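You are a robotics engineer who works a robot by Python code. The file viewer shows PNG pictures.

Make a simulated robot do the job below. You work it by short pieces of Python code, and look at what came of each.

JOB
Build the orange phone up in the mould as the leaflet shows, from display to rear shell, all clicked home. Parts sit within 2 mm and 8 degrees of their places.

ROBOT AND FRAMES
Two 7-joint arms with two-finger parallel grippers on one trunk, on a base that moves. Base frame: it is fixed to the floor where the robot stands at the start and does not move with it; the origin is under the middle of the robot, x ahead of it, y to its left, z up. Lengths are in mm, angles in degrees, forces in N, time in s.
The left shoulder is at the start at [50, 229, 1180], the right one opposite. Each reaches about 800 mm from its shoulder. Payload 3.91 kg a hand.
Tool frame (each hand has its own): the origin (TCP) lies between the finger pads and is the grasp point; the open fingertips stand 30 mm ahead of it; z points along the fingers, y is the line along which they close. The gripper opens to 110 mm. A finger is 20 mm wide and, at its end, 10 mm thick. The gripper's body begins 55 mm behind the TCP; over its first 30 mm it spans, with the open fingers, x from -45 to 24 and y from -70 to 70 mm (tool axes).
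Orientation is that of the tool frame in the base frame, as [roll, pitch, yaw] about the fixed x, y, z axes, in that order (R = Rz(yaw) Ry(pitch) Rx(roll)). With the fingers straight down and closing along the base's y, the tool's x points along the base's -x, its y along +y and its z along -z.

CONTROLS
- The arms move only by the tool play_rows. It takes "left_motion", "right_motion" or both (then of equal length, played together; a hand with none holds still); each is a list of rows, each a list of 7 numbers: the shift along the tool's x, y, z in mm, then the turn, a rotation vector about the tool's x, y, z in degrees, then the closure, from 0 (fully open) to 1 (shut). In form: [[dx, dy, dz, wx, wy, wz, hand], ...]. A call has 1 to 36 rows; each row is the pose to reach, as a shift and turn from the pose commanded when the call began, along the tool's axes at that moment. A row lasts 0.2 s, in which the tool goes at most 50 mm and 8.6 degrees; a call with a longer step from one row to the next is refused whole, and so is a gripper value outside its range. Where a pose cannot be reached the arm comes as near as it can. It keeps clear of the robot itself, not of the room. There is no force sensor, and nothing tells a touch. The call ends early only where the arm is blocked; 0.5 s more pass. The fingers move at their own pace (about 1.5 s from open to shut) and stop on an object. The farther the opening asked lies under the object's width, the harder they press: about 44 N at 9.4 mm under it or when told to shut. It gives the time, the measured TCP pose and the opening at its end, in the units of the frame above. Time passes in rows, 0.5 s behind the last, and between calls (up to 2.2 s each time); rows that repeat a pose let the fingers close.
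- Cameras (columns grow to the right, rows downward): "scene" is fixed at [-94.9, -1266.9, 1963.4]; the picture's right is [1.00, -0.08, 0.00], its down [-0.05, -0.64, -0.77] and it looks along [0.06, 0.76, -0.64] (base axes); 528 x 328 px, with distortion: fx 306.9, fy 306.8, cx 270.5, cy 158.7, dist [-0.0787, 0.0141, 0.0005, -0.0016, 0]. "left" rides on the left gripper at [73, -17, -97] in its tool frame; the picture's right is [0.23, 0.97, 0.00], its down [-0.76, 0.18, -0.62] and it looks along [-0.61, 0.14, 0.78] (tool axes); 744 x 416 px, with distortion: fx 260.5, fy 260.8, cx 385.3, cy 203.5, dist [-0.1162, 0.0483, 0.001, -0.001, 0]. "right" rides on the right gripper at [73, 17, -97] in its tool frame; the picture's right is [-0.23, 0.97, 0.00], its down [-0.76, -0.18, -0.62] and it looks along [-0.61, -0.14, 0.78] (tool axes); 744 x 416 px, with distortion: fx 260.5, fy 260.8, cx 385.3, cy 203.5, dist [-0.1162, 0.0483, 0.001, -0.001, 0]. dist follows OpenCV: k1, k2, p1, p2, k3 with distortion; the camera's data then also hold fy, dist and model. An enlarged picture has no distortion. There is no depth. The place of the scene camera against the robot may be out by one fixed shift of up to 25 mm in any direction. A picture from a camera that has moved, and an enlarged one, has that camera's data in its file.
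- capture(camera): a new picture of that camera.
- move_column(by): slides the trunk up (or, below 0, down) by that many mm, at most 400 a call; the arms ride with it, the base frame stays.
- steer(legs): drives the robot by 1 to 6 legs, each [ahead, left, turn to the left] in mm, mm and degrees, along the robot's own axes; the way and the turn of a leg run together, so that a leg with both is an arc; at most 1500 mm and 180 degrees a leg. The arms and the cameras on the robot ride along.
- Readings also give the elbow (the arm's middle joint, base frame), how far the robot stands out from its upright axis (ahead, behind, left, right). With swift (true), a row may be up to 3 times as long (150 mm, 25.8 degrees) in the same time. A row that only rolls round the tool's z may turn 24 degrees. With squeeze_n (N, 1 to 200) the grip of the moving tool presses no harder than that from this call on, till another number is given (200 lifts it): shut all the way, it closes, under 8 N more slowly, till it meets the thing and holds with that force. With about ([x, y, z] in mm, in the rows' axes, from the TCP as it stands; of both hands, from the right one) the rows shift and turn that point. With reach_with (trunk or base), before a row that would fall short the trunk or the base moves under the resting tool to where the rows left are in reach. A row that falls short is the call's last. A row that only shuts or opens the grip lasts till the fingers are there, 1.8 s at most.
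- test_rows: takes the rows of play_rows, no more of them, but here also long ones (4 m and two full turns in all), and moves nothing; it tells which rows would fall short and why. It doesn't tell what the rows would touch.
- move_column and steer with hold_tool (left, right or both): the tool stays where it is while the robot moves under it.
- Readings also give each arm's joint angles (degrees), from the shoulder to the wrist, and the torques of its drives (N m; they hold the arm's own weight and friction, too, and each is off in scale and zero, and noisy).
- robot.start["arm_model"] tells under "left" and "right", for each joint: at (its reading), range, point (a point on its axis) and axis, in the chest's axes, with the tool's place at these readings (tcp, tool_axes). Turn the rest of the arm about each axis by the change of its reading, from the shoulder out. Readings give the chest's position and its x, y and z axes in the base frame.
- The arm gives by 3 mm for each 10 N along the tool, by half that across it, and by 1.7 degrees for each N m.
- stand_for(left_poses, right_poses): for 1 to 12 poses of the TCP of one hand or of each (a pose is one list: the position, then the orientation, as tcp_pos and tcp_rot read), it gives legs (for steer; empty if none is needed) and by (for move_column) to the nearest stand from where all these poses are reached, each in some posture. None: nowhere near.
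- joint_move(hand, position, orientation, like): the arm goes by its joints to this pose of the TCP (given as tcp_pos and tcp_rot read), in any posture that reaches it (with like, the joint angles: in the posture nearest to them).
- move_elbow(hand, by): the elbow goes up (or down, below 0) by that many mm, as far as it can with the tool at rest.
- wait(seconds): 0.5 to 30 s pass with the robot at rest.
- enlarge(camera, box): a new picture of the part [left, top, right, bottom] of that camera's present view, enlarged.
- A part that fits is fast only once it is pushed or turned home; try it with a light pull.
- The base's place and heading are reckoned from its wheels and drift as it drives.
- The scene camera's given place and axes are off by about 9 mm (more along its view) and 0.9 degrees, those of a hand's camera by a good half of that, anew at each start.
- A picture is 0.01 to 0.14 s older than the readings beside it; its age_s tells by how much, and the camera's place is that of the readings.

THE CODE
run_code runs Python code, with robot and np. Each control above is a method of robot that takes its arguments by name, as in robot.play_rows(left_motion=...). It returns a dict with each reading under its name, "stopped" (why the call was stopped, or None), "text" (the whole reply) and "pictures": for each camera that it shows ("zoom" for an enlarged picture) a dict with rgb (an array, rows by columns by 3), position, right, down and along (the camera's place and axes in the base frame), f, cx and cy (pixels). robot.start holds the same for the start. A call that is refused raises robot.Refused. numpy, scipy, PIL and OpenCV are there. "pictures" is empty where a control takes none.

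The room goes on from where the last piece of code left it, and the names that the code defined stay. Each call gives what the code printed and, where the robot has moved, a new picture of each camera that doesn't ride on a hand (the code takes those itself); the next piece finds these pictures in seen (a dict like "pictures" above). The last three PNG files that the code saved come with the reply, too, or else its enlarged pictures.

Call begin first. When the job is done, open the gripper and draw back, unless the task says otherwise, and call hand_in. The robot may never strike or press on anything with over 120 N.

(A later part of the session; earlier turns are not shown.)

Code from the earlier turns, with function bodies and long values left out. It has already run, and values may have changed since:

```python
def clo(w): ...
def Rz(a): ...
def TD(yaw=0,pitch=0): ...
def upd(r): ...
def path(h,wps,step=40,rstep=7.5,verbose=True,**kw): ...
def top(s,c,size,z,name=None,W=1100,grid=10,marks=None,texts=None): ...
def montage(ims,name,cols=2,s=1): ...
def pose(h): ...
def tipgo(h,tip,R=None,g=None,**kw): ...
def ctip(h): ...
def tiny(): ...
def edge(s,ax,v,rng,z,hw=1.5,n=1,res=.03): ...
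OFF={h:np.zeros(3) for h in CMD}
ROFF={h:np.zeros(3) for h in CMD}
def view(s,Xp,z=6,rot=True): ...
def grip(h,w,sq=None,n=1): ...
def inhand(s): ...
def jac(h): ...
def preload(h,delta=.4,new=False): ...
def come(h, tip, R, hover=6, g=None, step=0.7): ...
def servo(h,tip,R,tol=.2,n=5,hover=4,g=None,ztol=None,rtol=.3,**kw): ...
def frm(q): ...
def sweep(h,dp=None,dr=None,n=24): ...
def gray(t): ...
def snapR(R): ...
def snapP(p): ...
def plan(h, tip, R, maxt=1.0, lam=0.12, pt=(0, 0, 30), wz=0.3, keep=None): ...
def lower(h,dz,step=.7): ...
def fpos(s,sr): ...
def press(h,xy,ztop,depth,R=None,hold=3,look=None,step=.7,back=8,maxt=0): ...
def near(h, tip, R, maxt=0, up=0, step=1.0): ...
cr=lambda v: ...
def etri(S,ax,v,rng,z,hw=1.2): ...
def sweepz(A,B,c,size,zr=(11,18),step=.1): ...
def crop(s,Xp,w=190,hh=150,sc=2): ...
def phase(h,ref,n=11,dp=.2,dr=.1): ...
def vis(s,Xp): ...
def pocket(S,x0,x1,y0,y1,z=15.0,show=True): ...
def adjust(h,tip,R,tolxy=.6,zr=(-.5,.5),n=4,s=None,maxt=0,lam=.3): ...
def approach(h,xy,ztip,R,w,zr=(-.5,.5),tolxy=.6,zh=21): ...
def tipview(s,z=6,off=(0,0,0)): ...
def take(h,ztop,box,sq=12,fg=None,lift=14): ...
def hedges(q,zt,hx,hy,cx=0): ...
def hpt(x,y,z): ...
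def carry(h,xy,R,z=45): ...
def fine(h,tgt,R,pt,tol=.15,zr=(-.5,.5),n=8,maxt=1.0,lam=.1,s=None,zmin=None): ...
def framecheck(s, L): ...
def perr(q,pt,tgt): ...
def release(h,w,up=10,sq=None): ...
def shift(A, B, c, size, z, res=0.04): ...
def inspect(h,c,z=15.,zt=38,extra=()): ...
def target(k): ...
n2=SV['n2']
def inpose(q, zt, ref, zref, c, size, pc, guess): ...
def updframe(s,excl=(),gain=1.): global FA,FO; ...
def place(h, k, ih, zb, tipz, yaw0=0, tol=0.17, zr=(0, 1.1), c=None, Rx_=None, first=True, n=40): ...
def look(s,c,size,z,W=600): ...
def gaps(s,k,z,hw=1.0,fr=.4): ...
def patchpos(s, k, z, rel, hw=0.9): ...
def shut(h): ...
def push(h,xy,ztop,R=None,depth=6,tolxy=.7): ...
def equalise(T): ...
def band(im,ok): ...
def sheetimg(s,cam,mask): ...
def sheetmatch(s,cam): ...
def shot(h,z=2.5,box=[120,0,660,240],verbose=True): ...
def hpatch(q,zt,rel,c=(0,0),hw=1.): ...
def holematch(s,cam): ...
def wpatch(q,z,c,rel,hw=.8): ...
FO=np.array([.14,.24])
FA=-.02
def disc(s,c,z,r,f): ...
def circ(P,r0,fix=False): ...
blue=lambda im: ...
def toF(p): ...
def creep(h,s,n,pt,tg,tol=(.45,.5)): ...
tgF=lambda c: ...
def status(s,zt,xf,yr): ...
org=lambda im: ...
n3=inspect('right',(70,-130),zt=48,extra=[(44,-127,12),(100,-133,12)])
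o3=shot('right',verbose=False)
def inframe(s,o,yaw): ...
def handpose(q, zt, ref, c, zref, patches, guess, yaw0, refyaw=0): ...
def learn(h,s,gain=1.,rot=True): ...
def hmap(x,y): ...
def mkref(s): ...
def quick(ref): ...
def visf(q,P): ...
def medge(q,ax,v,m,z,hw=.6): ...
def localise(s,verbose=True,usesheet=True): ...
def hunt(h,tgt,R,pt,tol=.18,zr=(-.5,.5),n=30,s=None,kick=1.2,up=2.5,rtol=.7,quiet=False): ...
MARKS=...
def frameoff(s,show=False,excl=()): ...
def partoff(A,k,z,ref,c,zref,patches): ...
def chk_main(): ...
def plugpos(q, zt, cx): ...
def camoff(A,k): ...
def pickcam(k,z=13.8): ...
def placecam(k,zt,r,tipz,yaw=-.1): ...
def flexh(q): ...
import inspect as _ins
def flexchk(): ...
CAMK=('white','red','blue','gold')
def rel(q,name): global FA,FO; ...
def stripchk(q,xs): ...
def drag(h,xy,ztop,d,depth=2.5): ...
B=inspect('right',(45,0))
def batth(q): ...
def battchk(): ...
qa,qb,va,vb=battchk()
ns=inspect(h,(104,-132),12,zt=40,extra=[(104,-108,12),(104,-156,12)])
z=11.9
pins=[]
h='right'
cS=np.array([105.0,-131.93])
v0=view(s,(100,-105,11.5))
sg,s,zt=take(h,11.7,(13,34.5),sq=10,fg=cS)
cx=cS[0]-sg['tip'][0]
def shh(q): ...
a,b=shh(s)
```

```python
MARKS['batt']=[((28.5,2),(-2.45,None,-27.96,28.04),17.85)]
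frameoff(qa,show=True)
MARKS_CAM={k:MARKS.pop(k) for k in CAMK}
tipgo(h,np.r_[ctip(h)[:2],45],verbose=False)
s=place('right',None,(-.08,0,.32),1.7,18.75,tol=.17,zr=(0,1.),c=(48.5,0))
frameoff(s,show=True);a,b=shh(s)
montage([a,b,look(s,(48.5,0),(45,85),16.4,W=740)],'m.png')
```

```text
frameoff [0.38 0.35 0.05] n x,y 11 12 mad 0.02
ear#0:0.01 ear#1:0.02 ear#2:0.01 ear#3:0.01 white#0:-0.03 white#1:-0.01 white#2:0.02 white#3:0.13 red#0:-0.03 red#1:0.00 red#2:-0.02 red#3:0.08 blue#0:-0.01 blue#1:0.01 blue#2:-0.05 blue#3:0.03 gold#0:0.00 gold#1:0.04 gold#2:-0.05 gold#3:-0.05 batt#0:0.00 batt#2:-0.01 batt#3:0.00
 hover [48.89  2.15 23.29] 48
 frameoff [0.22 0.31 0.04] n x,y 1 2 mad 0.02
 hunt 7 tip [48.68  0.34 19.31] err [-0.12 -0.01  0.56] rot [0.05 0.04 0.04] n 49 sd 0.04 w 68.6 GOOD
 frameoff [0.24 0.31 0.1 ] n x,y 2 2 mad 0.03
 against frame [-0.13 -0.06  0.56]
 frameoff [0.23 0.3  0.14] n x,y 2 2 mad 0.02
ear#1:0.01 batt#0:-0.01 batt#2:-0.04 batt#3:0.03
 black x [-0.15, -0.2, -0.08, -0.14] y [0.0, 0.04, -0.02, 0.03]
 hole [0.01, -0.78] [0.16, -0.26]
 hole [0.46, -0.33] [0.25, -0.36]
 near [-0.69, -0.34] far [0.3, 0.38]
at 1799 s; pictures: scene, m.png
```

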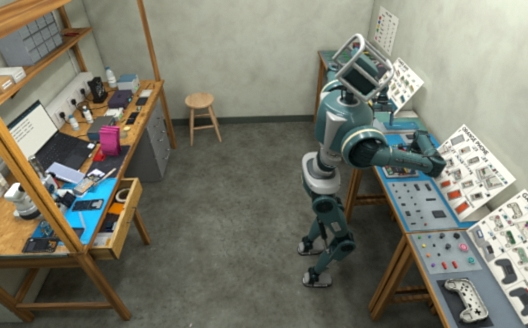

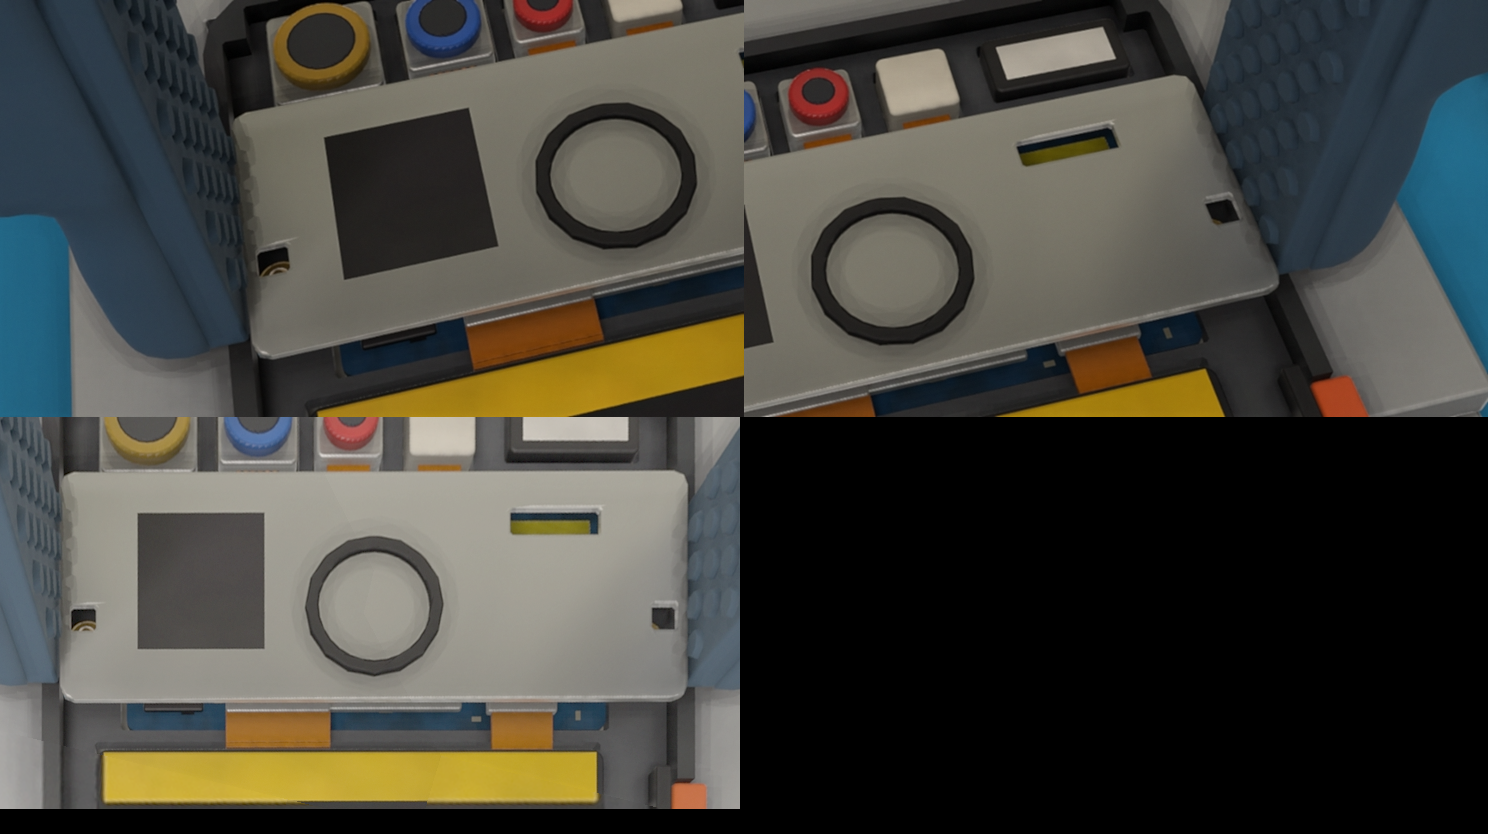

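```python
s,v=release('right',75)
a=view(s,(46,22,17));b=view(s,(46,-22,17))
lower('right',-10,2)
def shchk():
    q=inspect('right',(45,0),17.1,extra=[(46,25,17),(46,-25,17),(65,-20,17),(28,15,17),(28,-15,17)]);updframe(q);c=tgF((48.5,0));z=17.1
    print(' black x',[round(edge(q,'x',c[0]+v,(c[1]+r[0],c[1]+r[1]),z,hw=1.2)-v-c[0],2) for v in(-6.9,8.05) for r in((13,16),(21,24))],'y',[round(edge(q,'y',c[1]+v,(c[0]+r[0],c[0]+r[1]),z,hw=1)-v-c[1],2) for v in(25.96,11.99) for r in((-6,-3),(4,7))])
    print(' near',[round(edge(q,'x',c[0]-12.37,r,z,hw=.8)+12.37-c[0],2) for r in((22,30),(-30,-22))],'far',[round(edge(q,'x',c[0]+12.4,r,z,hw=.8)-12.4-c[0],2) for r in((18,24),(-30,-22))])
    return q,look(q,c,(45,85),z,W=1400)
q,I=shchk()
montage([np.hstack([a,b]),I],'m.png',cols=1)
```

```text
released tip [48.64  0.34 19.32] w 75.5
 frameoff [0.4  0.34 0.05] n x,y 3 4 mad 0.00
 black x [np.float64(-0.34), np.float64(-0.32), np.float64(-0.33), np.float64(-0.32)] y [np.float64(0.04), np.float64(0.01), np.float64(0.04), np.float64(0.01)]
 near [np.float64(-0.34), np.float64(-0.38)] far [np.float64(-0.39), np.float64(-0.21)]
at 1803 s; pictures: scene, m.png
```

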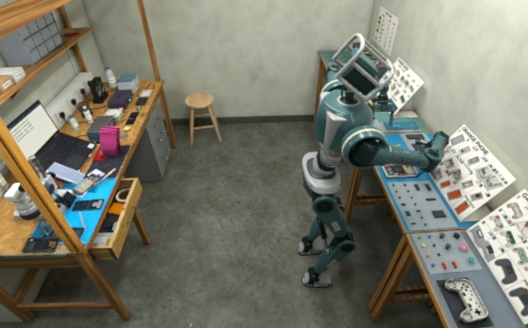

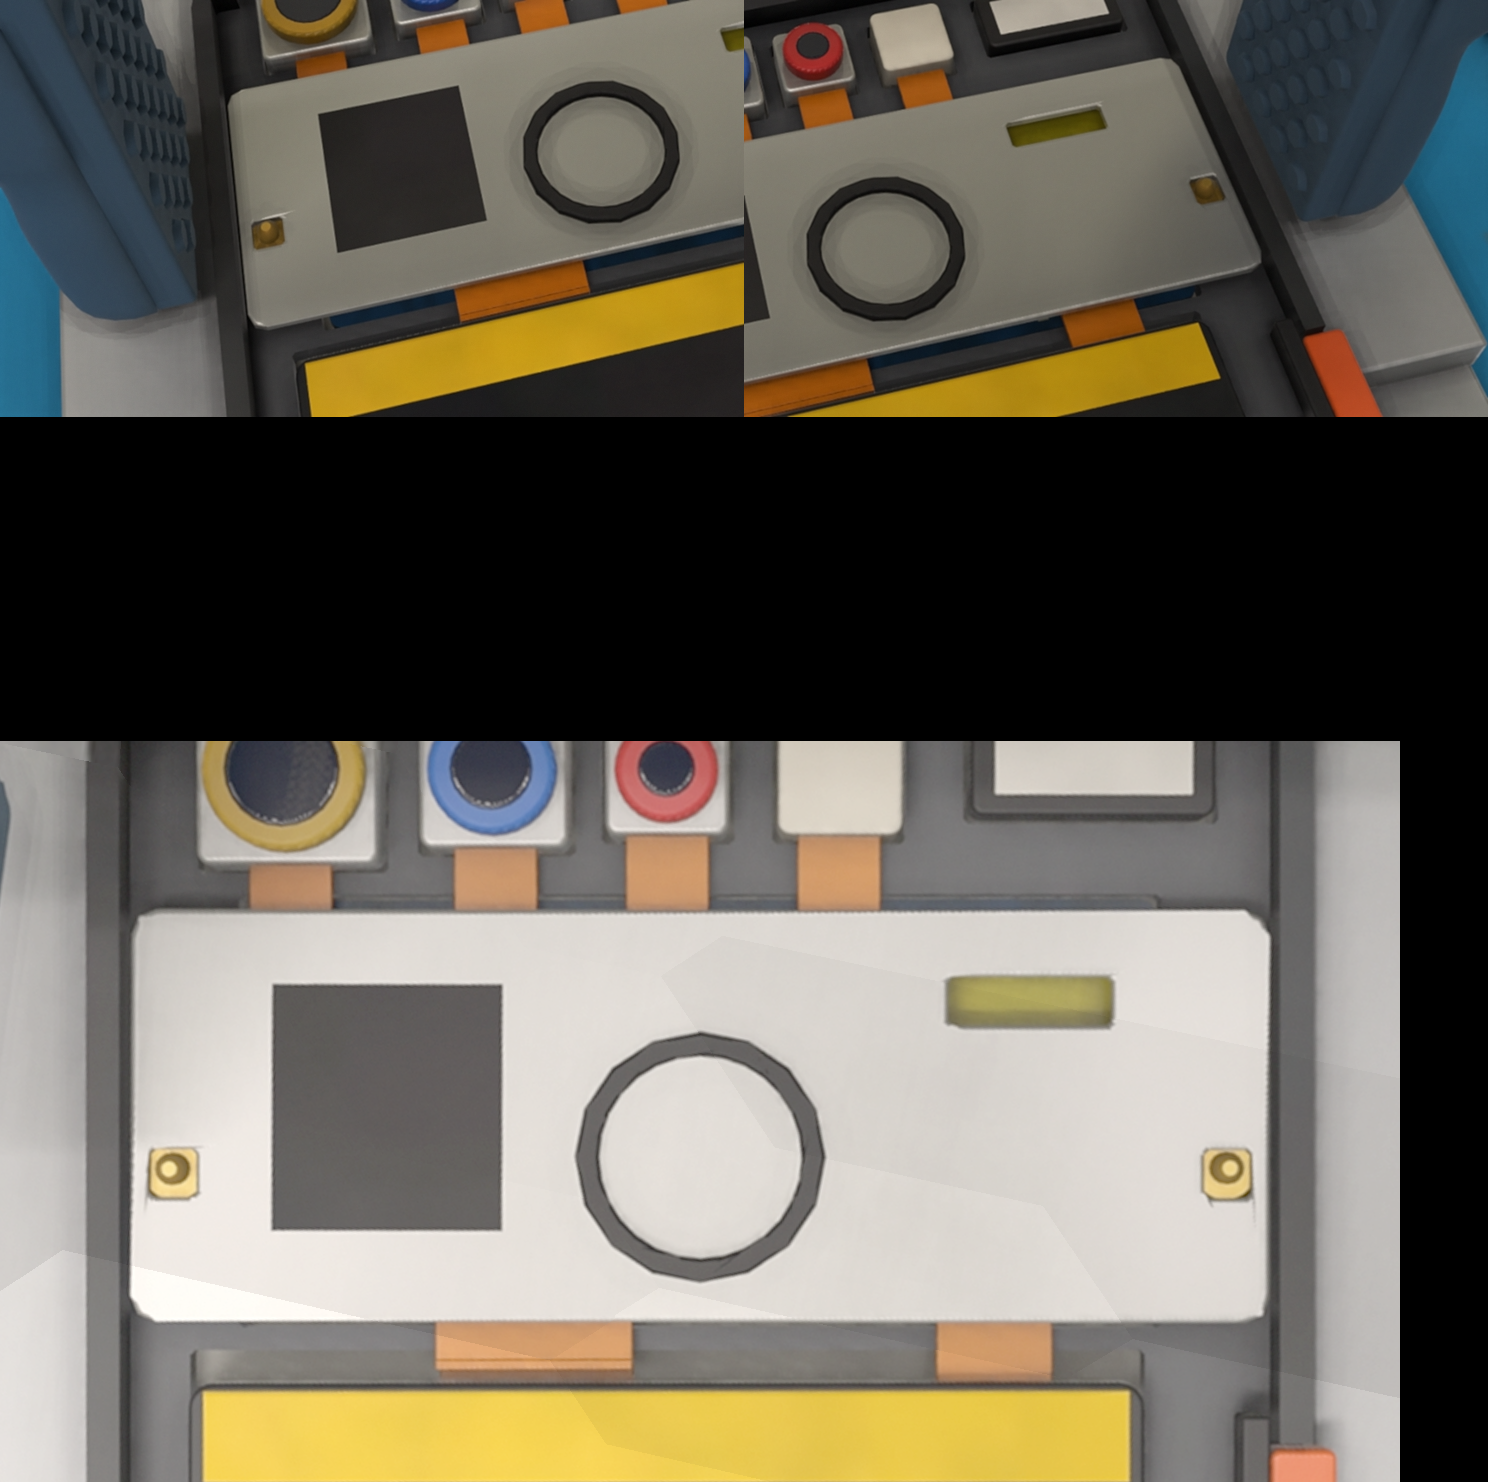

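```python
s=push('right',tgF((47,0)),17.6,depth=6);v=tipview(s)
q,I=shchk()
montage([v,I],'m.png',cols=1)
```

```text
pressed: read err [-0.98 -0.82  7.2 ] tq [7.29, -0.45, 2.52, -0.13, -0.13, 0.81, -0.03]
 tip [48.05  0.16 18.13] give [ 0.52 -0.38  6.14]
 frameoff [0.38 0.34 0.08] n x,y 3 4 mad 0.01
 black x [np.float64(-0.02), np.float64(-0.01), np.float64(-0.02), np.float64(-0.01)] y [np.float64(0.08), np.float64(0.06), np.float64(0.07), np.float64(0.05)]
 near [np.float64(-0.04), np.float64(-0.08)] far [np.float64(-0.07), np.float64(0.13)]
at 1819 s; pictures: scene, m.png
```

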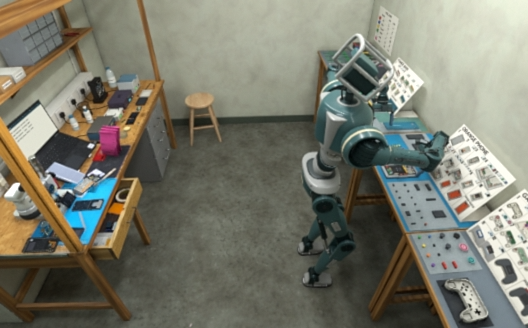

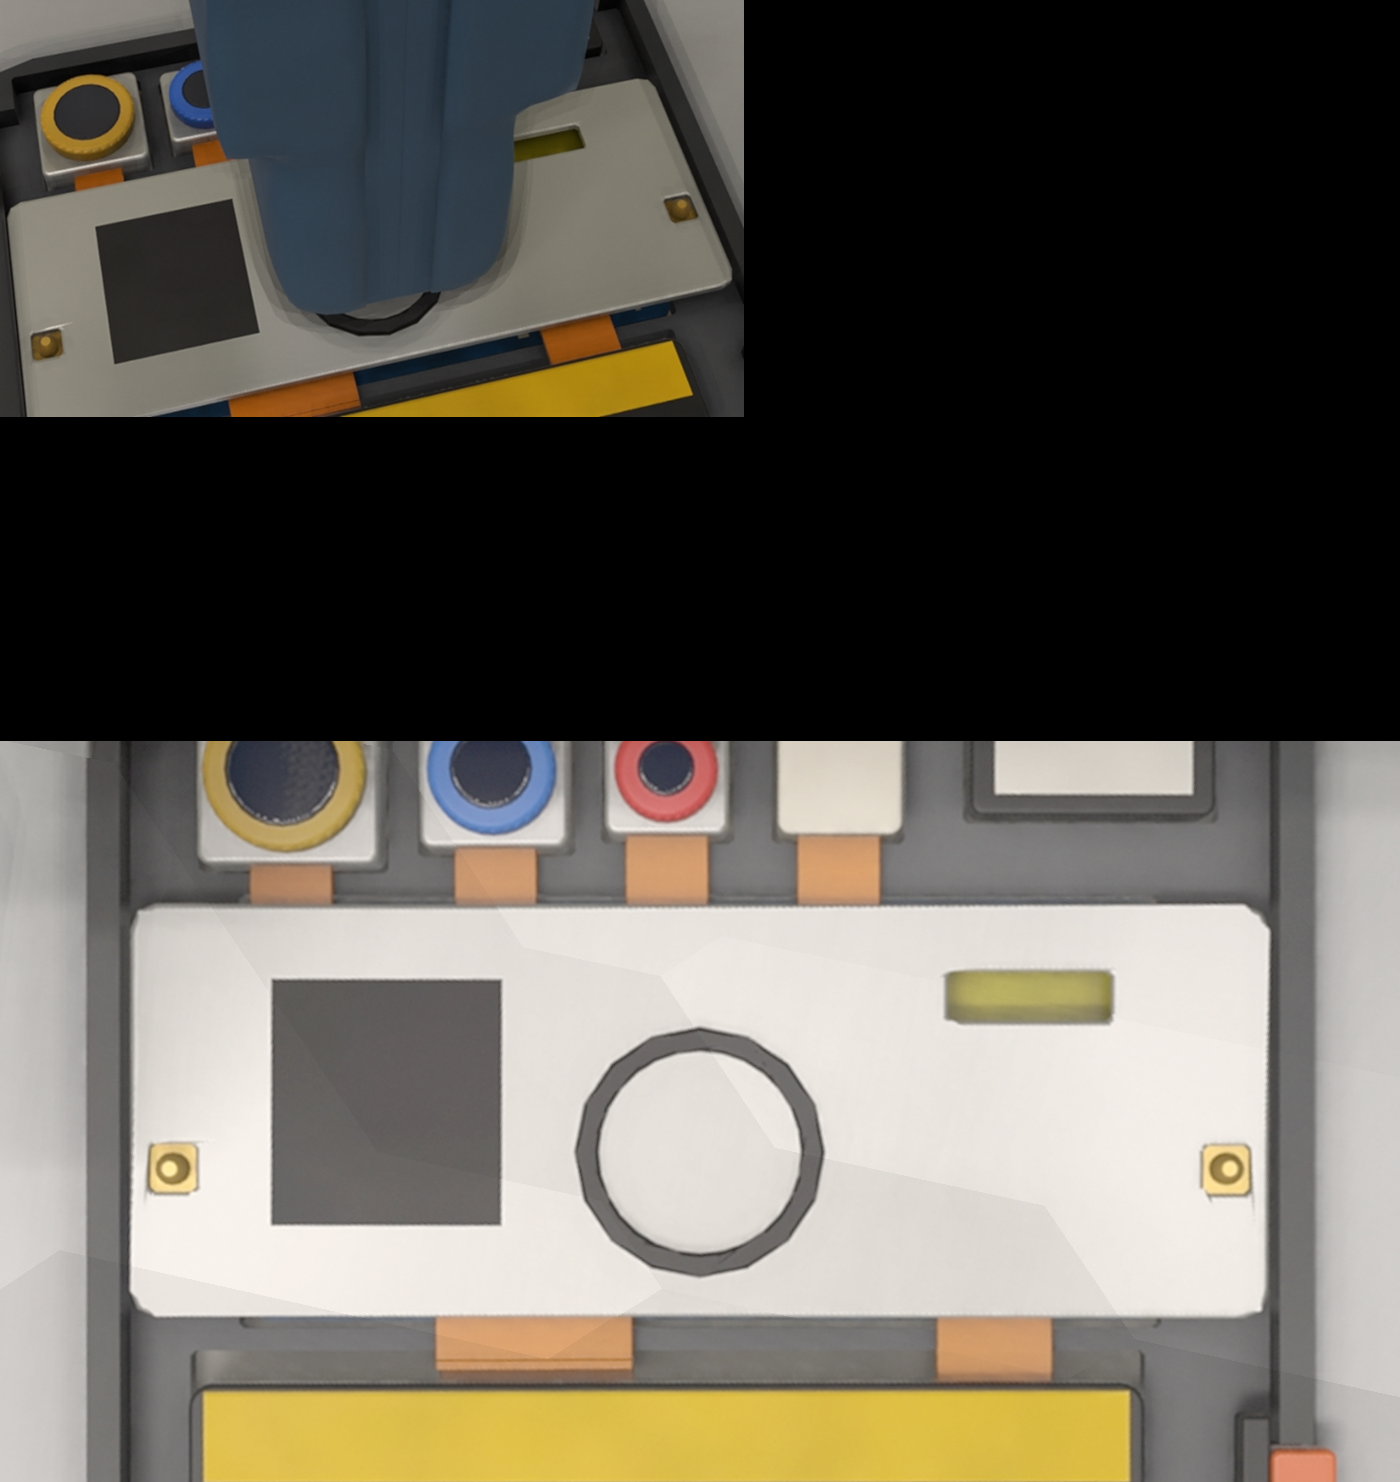

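```python
print('plate z',sweepz(q,s,tgF((49,19)),(18,17),(16,19),.05))
s=drag('right',tgF((47,0)),18.4,[-3,1.5])
q,I=shchk();qsh=q
MARKS['shield']=[]
h='right'
tipgo(h,np.r_[ctip(h)[:2],50],verbose=False);tipgo(h,(20,-200,55),TD(0,-10),0,verbose=False)
nf=inspect(h,(-17,-363.5),13,zt=40)
print(nf['n'],nf['sd'],nf['tip'],nf['cam'][0],n2['cam'][0])
top(nf,(-17,-363.5),(50,70),13.2,'m.png',W=1200,grid=5)
```

```text
plate z (np.float64(16.0), np.float64(0.23))
 dragged: read err [-0.22 -0.87  3.3 ]
 tip [47.08  0.65 18.33]
 frameoff [-0.37  0.36  0.08] n x,y 3 4 mad 0.01
 black x [np.float64(-0.02), np.float64(-0.0), np.float64(-0.03), np.float64(-0.01)] y [np.float64(0.07), np.float64(0.05), np.float64(0.07), np.float64(0.04)]
 near [np.float64(-0.05), np.float64(-0.09)] far [np.float64(-0.08), np.float64(0.13)]
92 [0.06 0.03 0.12] [  -7.46 -378.92   40.57] [ -16.85 -363.31  185.87] [ -42.74 -283.65  199.22]
at 1839 s; pictures: scene, m.png
```

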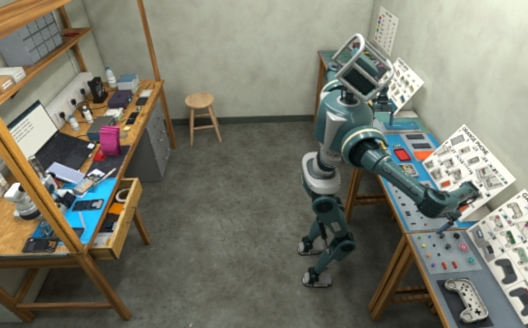

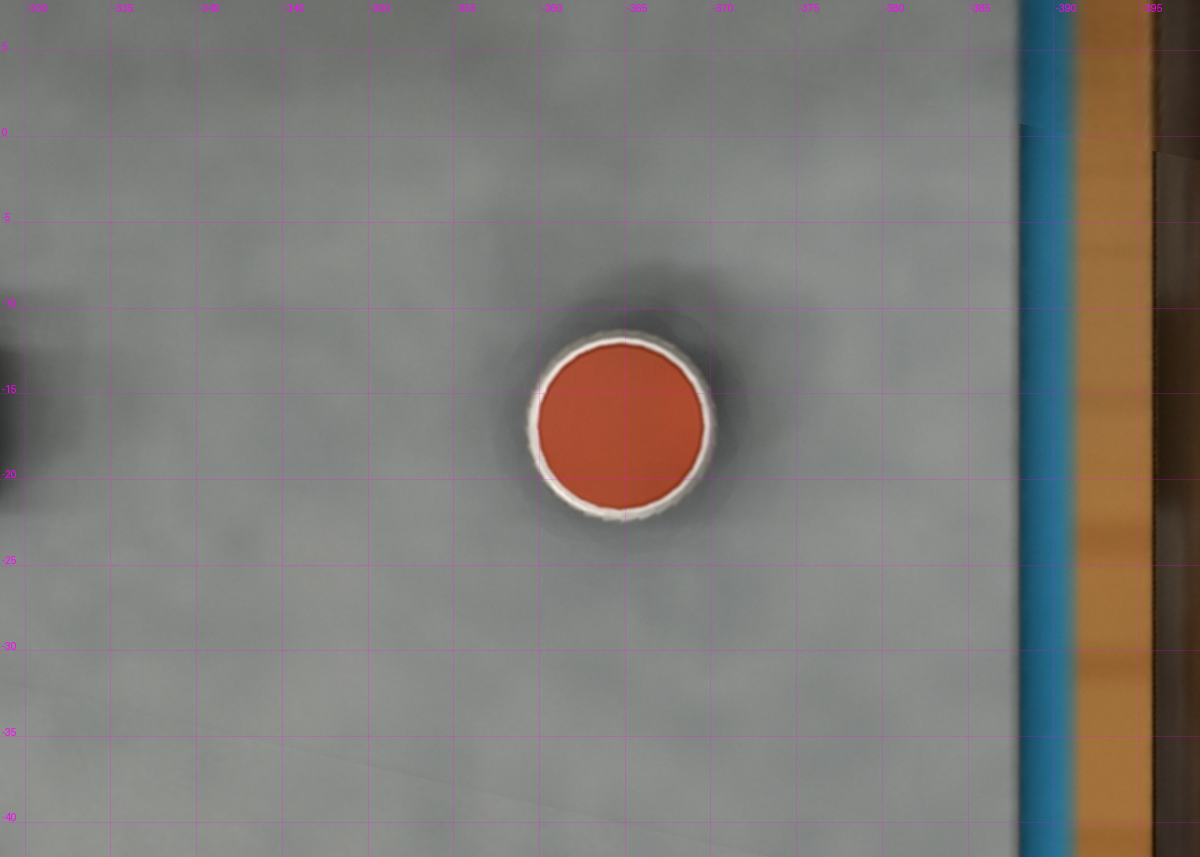

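```python
print('plate z',sweepz(qsh,s,tgF((49,19)),(18,17),(14,20),.05), s['n'],s['sd'])
red=lambda im:im[...,0]-im[...,1]
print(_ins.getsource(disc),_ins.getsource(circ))
oF=circ(disc(nf,(-17,-364.8),13.2,6,red),4.85);print(oF)
print('sensor z',sweepz(nf,n2,oF[:2],(10,10),(11,16),.05))
montage([look(s,tgF((49,10)),(40,60),17.1),look(qsh,tgF((49,10)),(40,60),17.1),crop(n2,(-17,-364.8,12),150,100,4)],'m.png')
```

```text
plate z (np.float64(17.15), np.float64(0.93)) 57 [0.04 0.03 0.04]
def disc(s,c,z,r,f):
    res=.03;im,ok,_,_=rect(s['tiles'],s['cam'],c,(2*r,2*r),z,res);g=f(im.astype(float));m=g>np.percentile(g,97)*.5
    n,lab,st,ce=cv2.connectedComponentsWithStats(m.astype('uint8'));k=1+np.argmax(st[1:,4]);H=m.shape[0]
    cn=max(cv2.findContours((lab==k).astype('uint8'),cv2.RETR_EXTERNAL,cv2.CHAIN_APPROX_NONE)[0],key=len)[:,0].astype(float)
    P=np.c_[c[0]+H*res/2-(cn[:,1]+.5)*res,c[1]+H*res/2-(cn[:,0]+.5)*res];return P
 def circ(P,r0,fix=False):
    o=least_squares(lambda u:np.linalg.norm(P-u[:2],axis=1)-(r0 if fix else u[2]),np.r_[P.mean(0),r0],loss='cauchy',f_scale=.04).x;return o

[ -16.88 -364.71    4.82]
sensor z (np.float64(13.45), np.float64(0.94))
at 1839 s; pictures: m.png
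```

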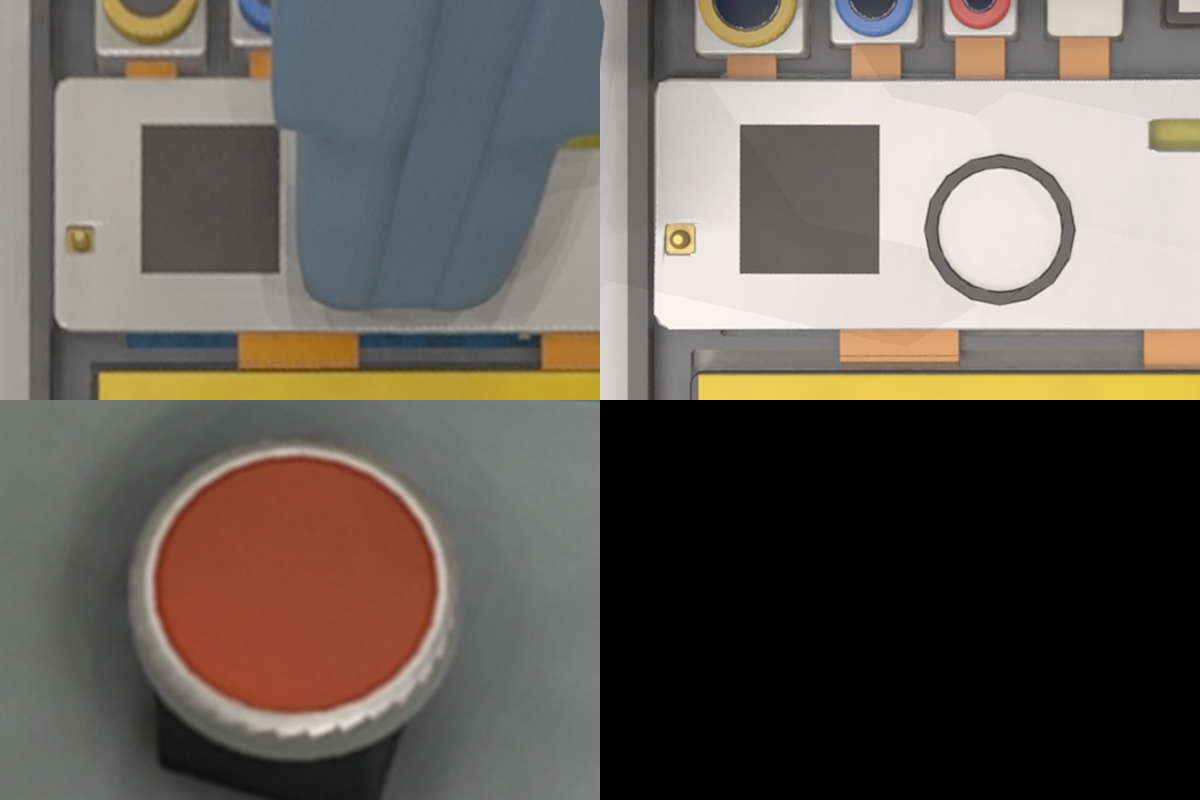

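```python
h='right';cF=oF[:2].copy();MARKS.pop('shield')
tipgo(h,(cF[0],cF[1],45),TD(),clo(20),verbose=False)
s=approach(h,cF,10.7,TD(),20,zr=(-.55,.5),tolxy=np.array([.7,.6]),zh=22)
v0=tipview(s)
sg,s,zt=take(h,13.35,(6,6),sq=10,fg=cF)
cx=cF[0]-sg['tip'][0];print('expect x',cx)
def senh(q):
    qq=inhand(q);P=disc(qq,(cx,0),zt,6,red);o=circ(P,4.82,True);print(' sensor in hand',o,circ(P,4.82));return o
senh(sg);o=senh(s)
montage([v0,tipview(sg),tipview(s),look(inhand(s),(0,0),(20,20),zt,W=416)],'m.png')
```

```text
grip right 39.6
 hover [ -16.81 -364.9    21.12] 80
 adj [ -17.21 -364.81   10.48] err [-0.33 -0.1  -0.22] rot [ 0.19 -0.02 -0.05] n 71 sd 0.11 w 19.2
 grip right 10.1
 grasp tip [ -17.21 -364.74   10.5 ] [ 0.19 -0.03 -0.06] zt 2.85 w 10.1 10.1
expect x 0.33585013177387424
 sensor in hand [ 0.37 -0.03  4.82] [ 0.37 -0.04  4.81]
 sensor in hand [ 0.36 -0.02  4.82] [ 0.36 -0.04  4.79]
at 1851 s; pictures: scene, m.png
```

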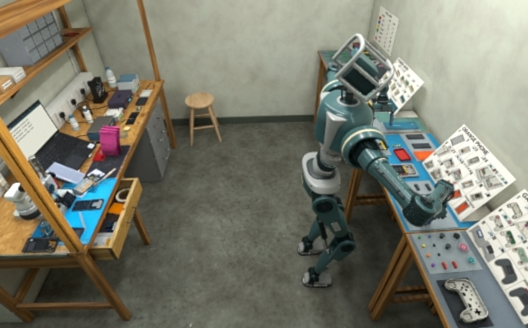

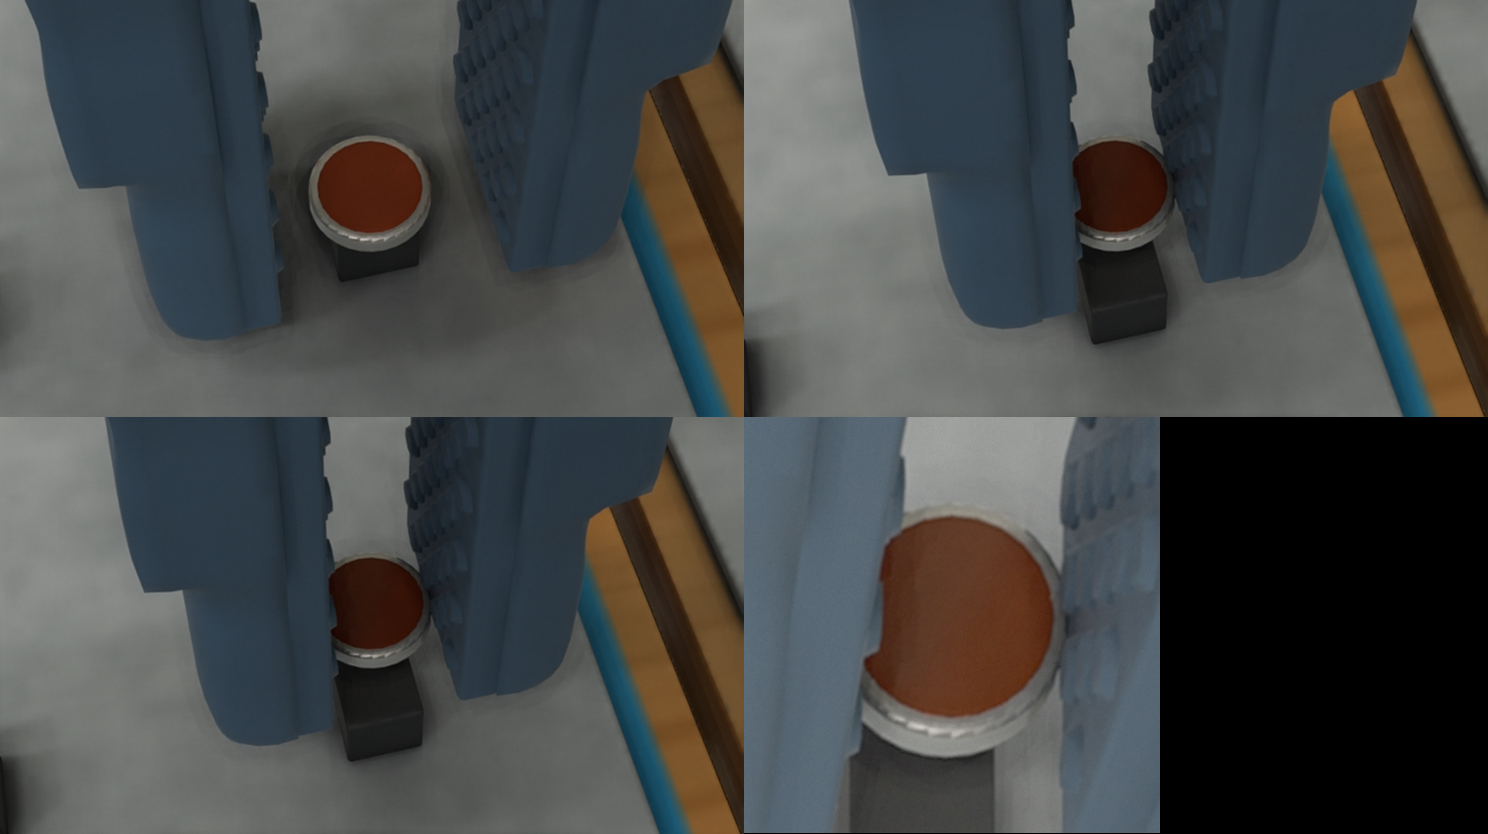

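```python
print(FO,FA)
_upd=updframe
def blk(q):
    c=tgF((48.5,0));z=17.15
    e=[edge(q,'x',c[0]+v,(c[1]+r[0],c[1]+r[1]),z,hw=1.2)-v-c[0] for v in(-6.9,8.05) for r in((17,20),(22,25))],[edge(q,'y',c[1]+v,(c[0]+r[0],c[0]+r[1]),z,hw=1)-v-c[1] for v in(25.96,11.99) for r in((-6,-3),(4,7))]
    print(' black',np.round(e,2));return e
tipgo(h,np.r_[ctip(h)[:2],50],verbose=False)
try:
    updframe=lambda s,**k:frameoff(s)
    s=place('right',None,(.35,-.03,0),.5,19.0,tol=.17,zr=(0,1.1),c=(46.03,0.03))
finally: updframe=_upd
a=tipview(s);b=view(s,tgF((48,19)).tolist()+[17]);blk(s);senh(s)
montage([a,b],'m.png')
```

```text
[-0.37  0.36] 0.08174425783771969
 hover [46.27  0.23 25.59] 61
 frameoff [-0.55  0.33  0.08] n x,y 1 2 mad 0.01
 hunt 0 tip [45.21  0.43 19.13] err [-0.1  -0.06  0.13] rot [ 0.24 -0.   -0.13] n 60 sd 0.03 w 10.1 GOOD
 frameoff [-0.57  0.32  0.08] n x,y 1 2 mad 0.02
 against frame [-0.1  -0.06  0.13]
 black [[ 0.09  0.1  -0.91  0.19]
 [ 0.05  0.03 -0.67  0.05]]
 sensor in hand [ 0.38 -0.02  4.82] [ 0.38 -0.03  4.81]
at 1859 s; pictures: scene, m.png
```

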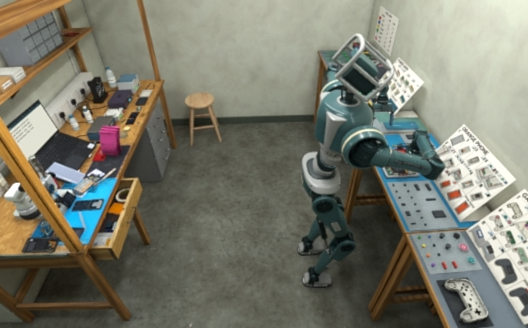

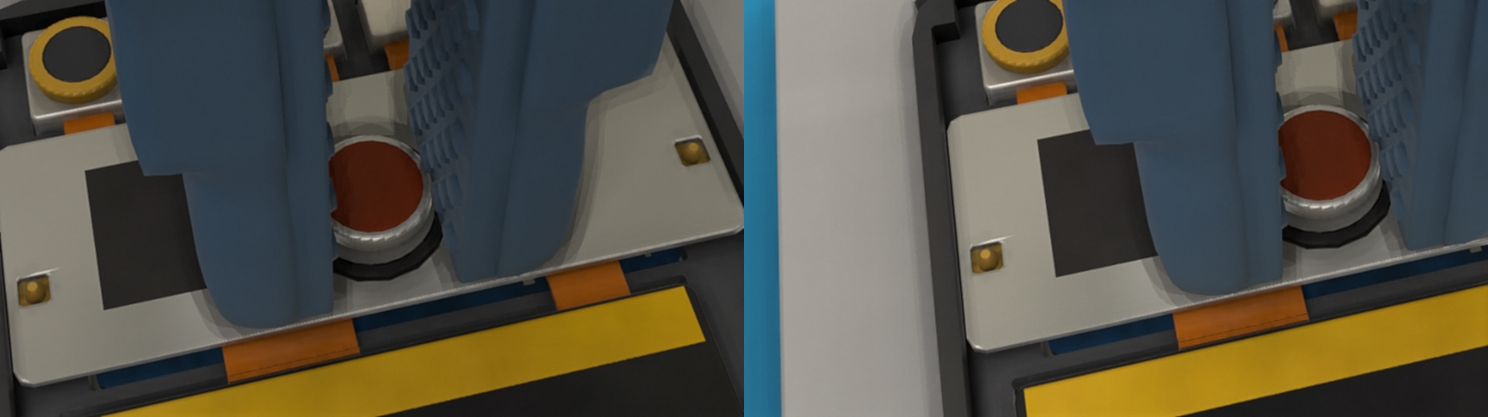

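```python
s,v=release('right',16)
lower('right',-10,2)
def senchk():
    q=inspect('right',(46,0),19.4,extra=[(46,25,17),(65,-20,17),(28,15,17),(28,-15,17)]);updframe(q);blk(q);c=tgF((46,0))
    o=circ(disc(q,c,19.45,6,red),4.82);print(' sensor off',o[:2]-c,'r',o[2]);return q,look(q,c,(24,30),18.,W=520)
q,I=senchk()
montage([v,I],'m.png')
```

```text
released tip [45.74  0.34 18.99] w 16.4
 frameoff [-0.42  0.36  0.06] n x,y 3 4 mad 0.01
 black [[ 0.    0.01 -0.02 -0.01]
 [ 0.1   0.09  0.09  0.06]]
 sensor off [0.03 0.03] r 4.834142255495257
at 1863 s; pictures: scene, m.png
```

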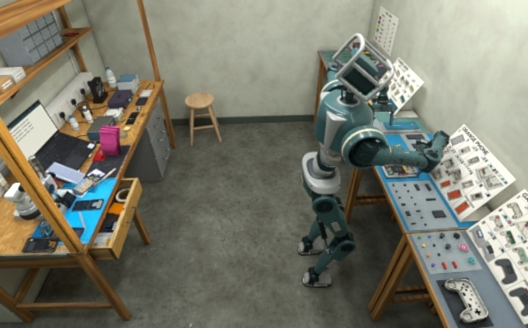

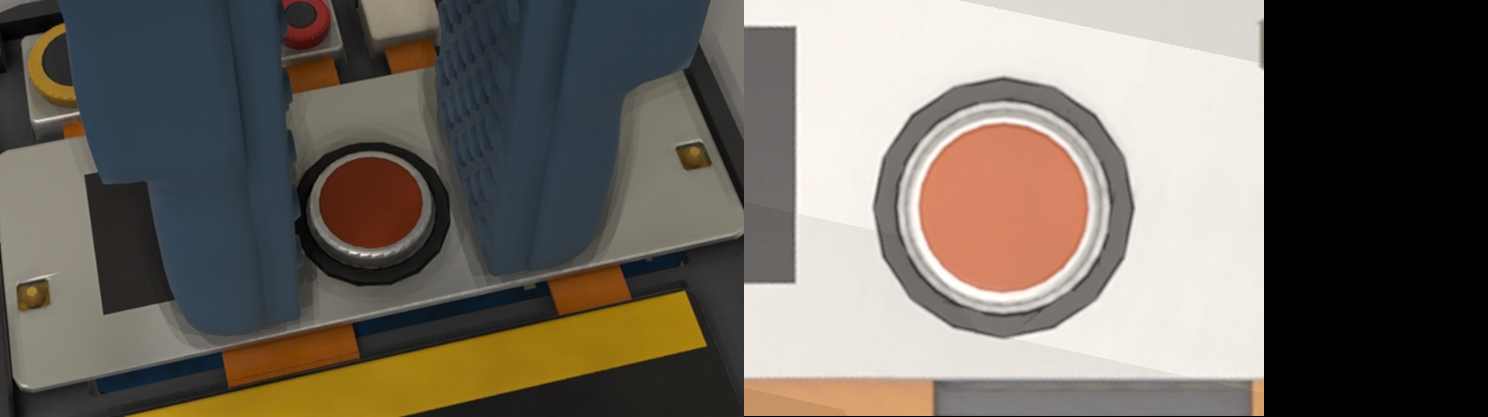

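```python
s=push('right',tgF((46,0)),19.45,depth=6);v=tipview(s)
q,I=senchk()
s=drag('right',tgF((46,0)),19.45,[2.5,-2.5])
q,I2=senchk()
montage([v,I,I2],'m.png',cols=3)
```

```text
pressed: read err [-2.89 -0.67  6.5 ] tq [8.23, -0.75, 2.62, 0.54, -0.08, 0.55, -0.04]
 tip [45.36  0.84 19.53] give [0.04 0.2  6.33]
 frameoff [-0.26  0.39  0.05] n x,y 3 4 mad 0.00
 black [[-0.01  0.    0.03  0.03]
 [ 0.07  0.05  0.07  0.04]]
 sensor off [0.15 0.57] r 4.831516505244273
 dragged: read err [-2.85  0.49  3.8 ]
 tip [46.39 -0.71 19.57]
 frameoff [ 0.42 -0.43  0.08] n x,y 3 4 mad 0.01
 black [[-0.03 -0.02 -0.03 -0.02]
 [ 0.06  0.03  0.07  0.04]]
 sensor off [ 0.57 -0.55] r 4.828478659847455
at 1895 s; pictures: scene
```

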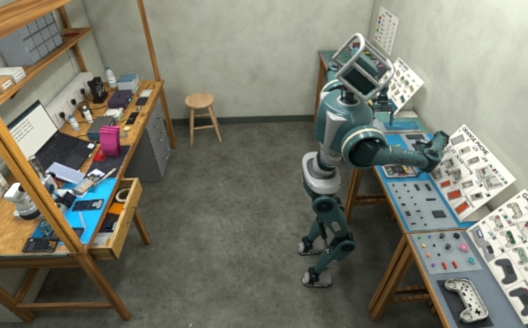

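```python
s=drag('right',tgF((46.5,-.5)),19.45,[-2.5,2.5],depth=6)
q,I=senchk()
tipgo('right',(50,0,40),TD(0,10),0,verbose=False);so=shot('right',verbose=False);v=view(so,(46,0,18));blk(so)
print('sensor z',sweepz(q,so,tgF((46,0)),(10.5,10.5),(17,22),.05))
montage([v,I],'b.png')
```

```text
dragged: read err [-0.51 -2.27  3.6 ]
 tip [47.16  0.21 19.57]
 frameoff [-0.26  0.38  0.05] n x,y 3 4 mad 0.01
 black [[0.01 0.02 0.02 0.02]
 [0.09 0.08 0.09 0.06]]
 sensor off [-0.53  0.58] r 4.834795962591409
 black [[0.17 0.18 0.25 0.26]
 [0.11 0.1  0.09 0.08]]
sensor z (np.float64(19.65), np.float64(0.55))
at 1913 s; pictures: scene, b.png
```

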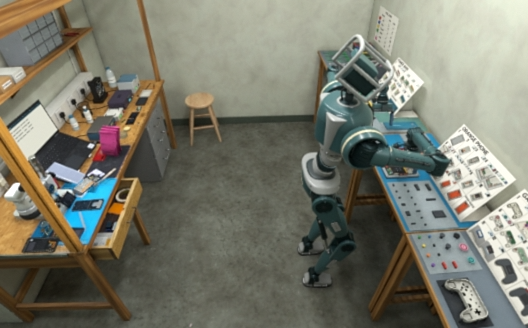

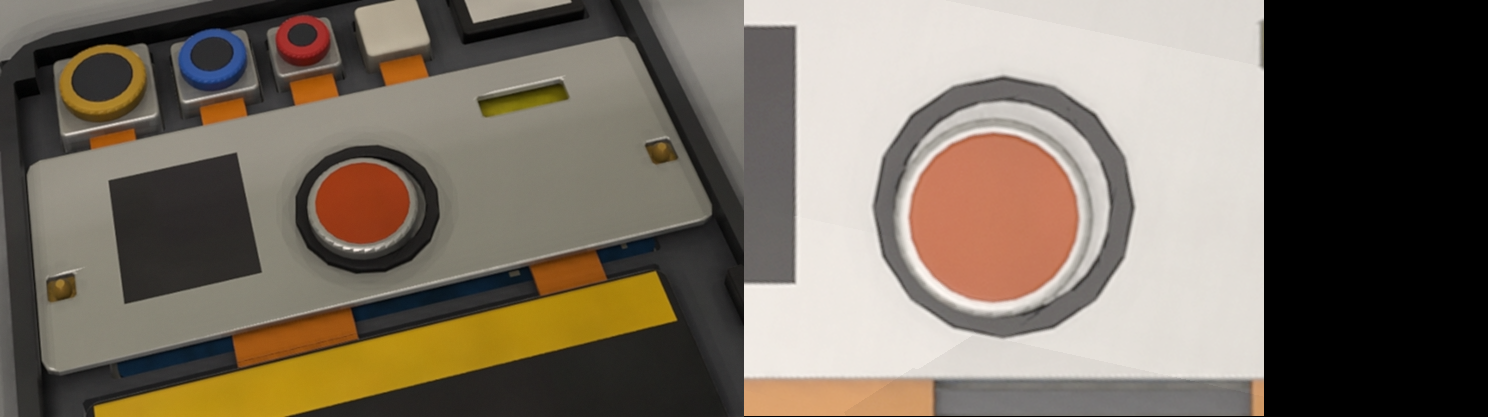

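```python
print(s['tip'],s['rot'],s['n'],s['sd'],s['cmd'][0]+s['cmd'][1]@[0,0,30],OFF[h],ROFF[h])
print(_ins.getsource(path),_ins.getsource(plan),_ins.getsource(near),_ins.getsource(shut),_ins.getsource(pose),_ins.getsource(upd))
tiny()
```

```text
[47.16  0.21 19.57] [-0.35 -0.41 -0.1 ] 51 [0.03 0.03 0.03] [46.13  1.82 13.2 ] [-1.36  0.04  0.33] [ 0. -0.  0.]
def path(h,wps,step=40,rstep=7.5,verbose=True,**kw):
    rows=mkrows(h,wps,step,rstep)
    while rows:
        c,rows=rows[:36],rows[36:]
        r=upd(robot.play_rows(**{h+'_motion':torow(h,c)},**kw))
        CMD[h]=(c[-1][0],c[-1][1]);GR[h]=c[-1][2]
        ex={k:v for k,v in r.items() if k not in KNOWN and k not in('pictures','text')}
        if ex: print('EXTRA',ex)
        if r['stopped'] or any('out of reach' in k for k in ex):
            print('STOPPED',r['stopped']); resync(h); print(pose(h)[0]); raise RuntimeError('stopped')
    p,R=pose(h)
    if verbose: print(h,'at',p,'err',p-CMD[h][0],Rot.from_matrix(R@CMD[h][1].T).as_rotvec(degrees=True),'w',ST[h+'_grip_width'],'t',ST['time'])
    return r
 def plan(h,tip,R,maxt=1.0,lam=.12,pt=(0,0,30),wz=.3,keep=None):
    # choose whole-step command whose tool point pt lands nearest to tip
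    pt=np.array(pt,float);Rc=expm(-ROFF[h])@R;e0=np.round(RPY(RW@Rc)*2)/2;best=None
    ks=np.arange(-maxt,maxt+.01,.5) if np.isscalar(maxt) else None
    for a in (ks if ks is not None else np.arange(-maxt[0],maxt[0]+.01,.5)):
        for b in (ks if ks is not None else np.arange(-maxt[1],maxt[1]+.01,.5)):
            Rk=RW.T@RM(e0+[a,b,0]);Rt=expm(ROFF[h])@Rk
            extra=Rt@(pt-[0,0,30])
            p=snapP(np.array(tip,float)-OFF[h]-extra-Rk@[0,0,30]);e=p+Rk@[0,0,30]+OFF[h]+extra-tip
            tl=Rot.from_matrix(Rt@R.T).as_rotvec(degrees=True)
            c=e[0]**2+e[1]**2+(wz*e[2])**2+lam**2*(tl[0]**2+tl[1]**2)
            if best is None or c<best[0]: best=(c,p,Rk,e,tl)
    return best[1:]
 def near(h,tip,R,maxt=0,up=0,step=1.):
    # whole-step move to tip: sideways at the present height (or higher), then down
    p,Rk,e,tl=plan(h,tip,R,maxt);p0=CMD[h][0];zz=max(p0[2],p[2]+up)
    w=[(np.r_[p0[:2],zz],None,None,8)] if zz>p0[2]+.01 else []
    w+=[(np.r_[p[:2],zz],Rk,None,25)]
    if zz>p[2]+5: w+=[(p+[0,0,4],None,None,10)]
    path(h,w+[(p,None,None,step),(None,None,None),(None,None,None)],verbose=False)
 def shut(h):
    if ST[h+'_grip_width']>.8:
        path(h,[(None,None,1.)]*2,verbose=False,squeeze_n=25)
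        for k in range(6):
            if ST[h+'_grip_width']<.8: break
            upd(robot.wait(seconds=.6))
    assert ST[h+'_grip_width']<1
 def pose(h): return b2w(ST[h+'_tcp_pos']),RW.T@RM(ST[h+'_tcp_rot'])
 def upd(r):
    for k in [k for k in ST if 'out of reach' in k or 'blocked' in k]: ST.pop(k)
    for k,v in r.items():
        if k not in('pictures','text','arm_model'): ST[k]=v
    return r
at 1913 s; pictures: a.png
```

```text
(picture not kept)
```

```python
def pinch(yaw,c=(46,0),tipz=18.55,w=15.5,tol=.17):
    h='right';R=TD(yaw);t=tgF(c)
    tipgo(h,np.r_[ctip(h)[:2],max(ctip(h)[2],38)],verbose=False);tipgo(h,(t[0],t[1],38),R,clo(w),verbose=False);grip(h,w,20,2)
    near(h,(t[0],t[1],24),R);s=shot(h,verbose=False);learn(h,s);print(' hover',s['tip'],s['n'],s['sd'],s['w'])
    near(h,(t[0],t[1],tipz+1.2),R)
    s=hunt(h,np.r_[t,tipz],R,[0,0,30],tol=tol,zr=(-.05,.5),n=40,quiet=True)
    v0=tipview(s)
    if not s['good']: return s,v0,v0
    grip(h,9.5,5,2);s=shot(h,verbose=False);v=tipview(s);print(' pinched',s['tip']-np.r_[t,0],s['w'])
    grip(h,w,20);lower(h,-10,2)
    return s,v0,v
s,v0,v=pinch(45,tol=.22)
q,I=senchk()
montage([v0,v,I],'m.png')
```

```text
grip right 22.9
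 hover [45.86  0.29 24.33] 27 [0.07 0.03 0.05] 15.0
 hunt 29 tip [45.72  0.2  18.93] err [-0.02 -0.22  0.38] rot [0.15 0.18 0.07] n 25 sd 0.06 w 15.0 GOOD
 grip right 10.0
 pinched [-0.09 -0.14 18.98] 10.0
 grip right 15.2
 frameoff [-0.34  0.15 -0.  ] n x,y 3 4 mad 0.01
 black [[ 0.03  0.05 -0.    0.01]
 [ 0.07  0.03  0.07  0.03]]
 sensor off [-0.22 -0.3 ] r 4.829422455685396
at 1975 s; pictures: scene, m.png
```

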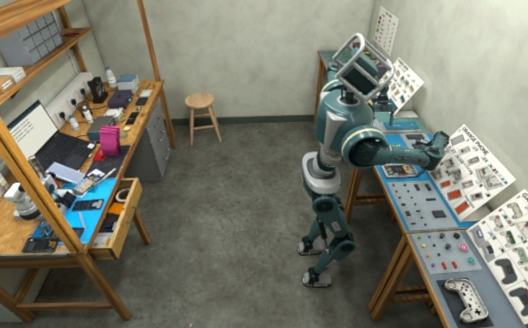

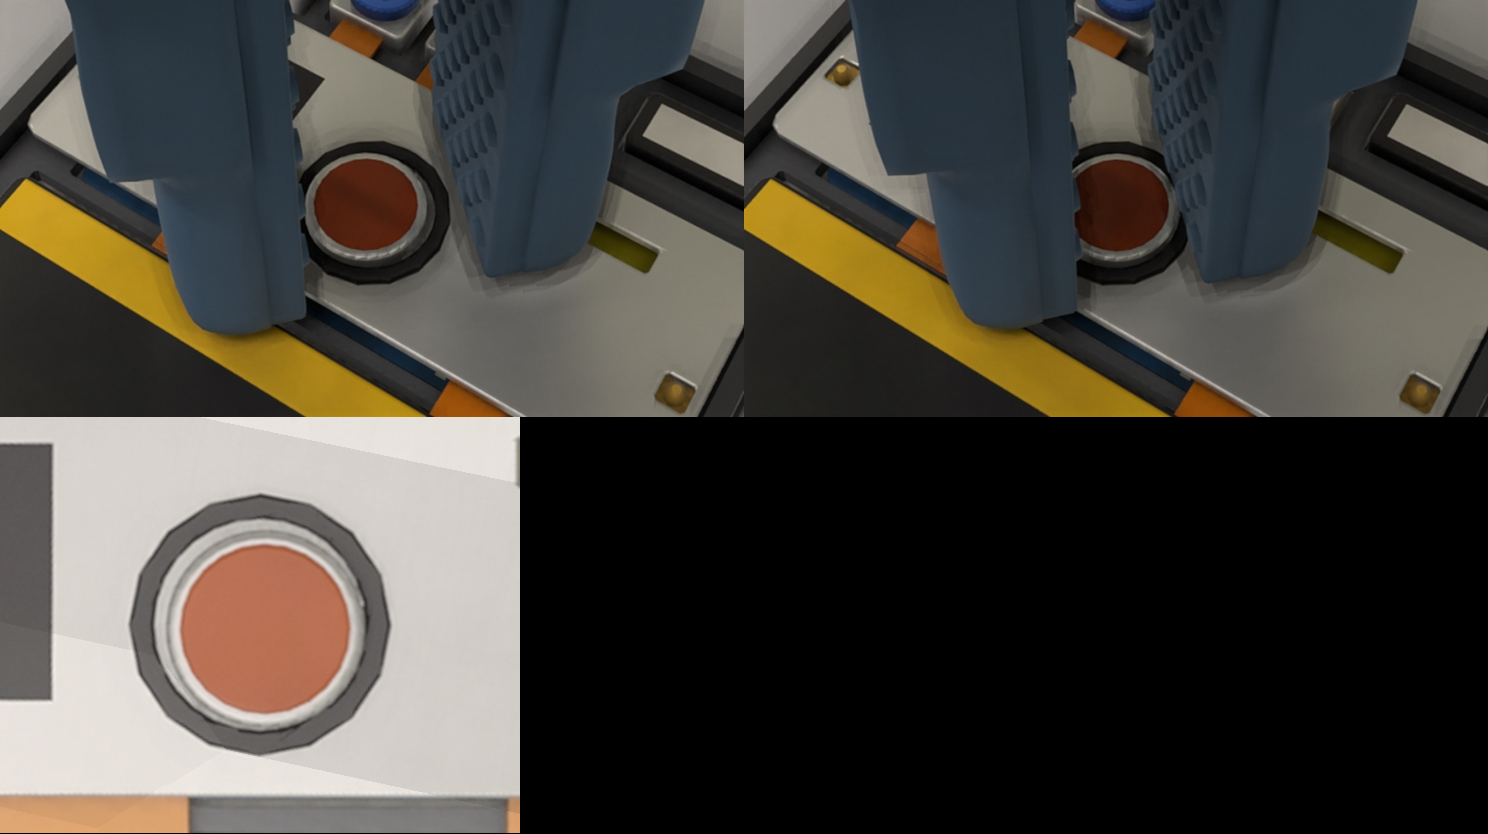

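```python
s=push('right',tgF((46,0)),19.6,depth=10);v=tipview(s)
q,I=senchk()
montage([v,I],'b.png')
```

```text
pressed: read err [-1.71  0.56  7.8 ] tq [6.78, -0.76, 1.23, -0.83, -0.29, 0.9, -0.07]
 tip [45.38  0.97 19.42] give [-0.03  0.95  9.41]
 frameoff [-0.37  0.14 -0.02] n x,y 3 4 mad 0.00
 black [[0.04 0.06 0.06 0.08]
 [0.09 0.06 0.09 0.04]]
 sensor off [-0.32 -0.36] r 4.831550099093845
at 1993 s; pictures: scene, b.png
```

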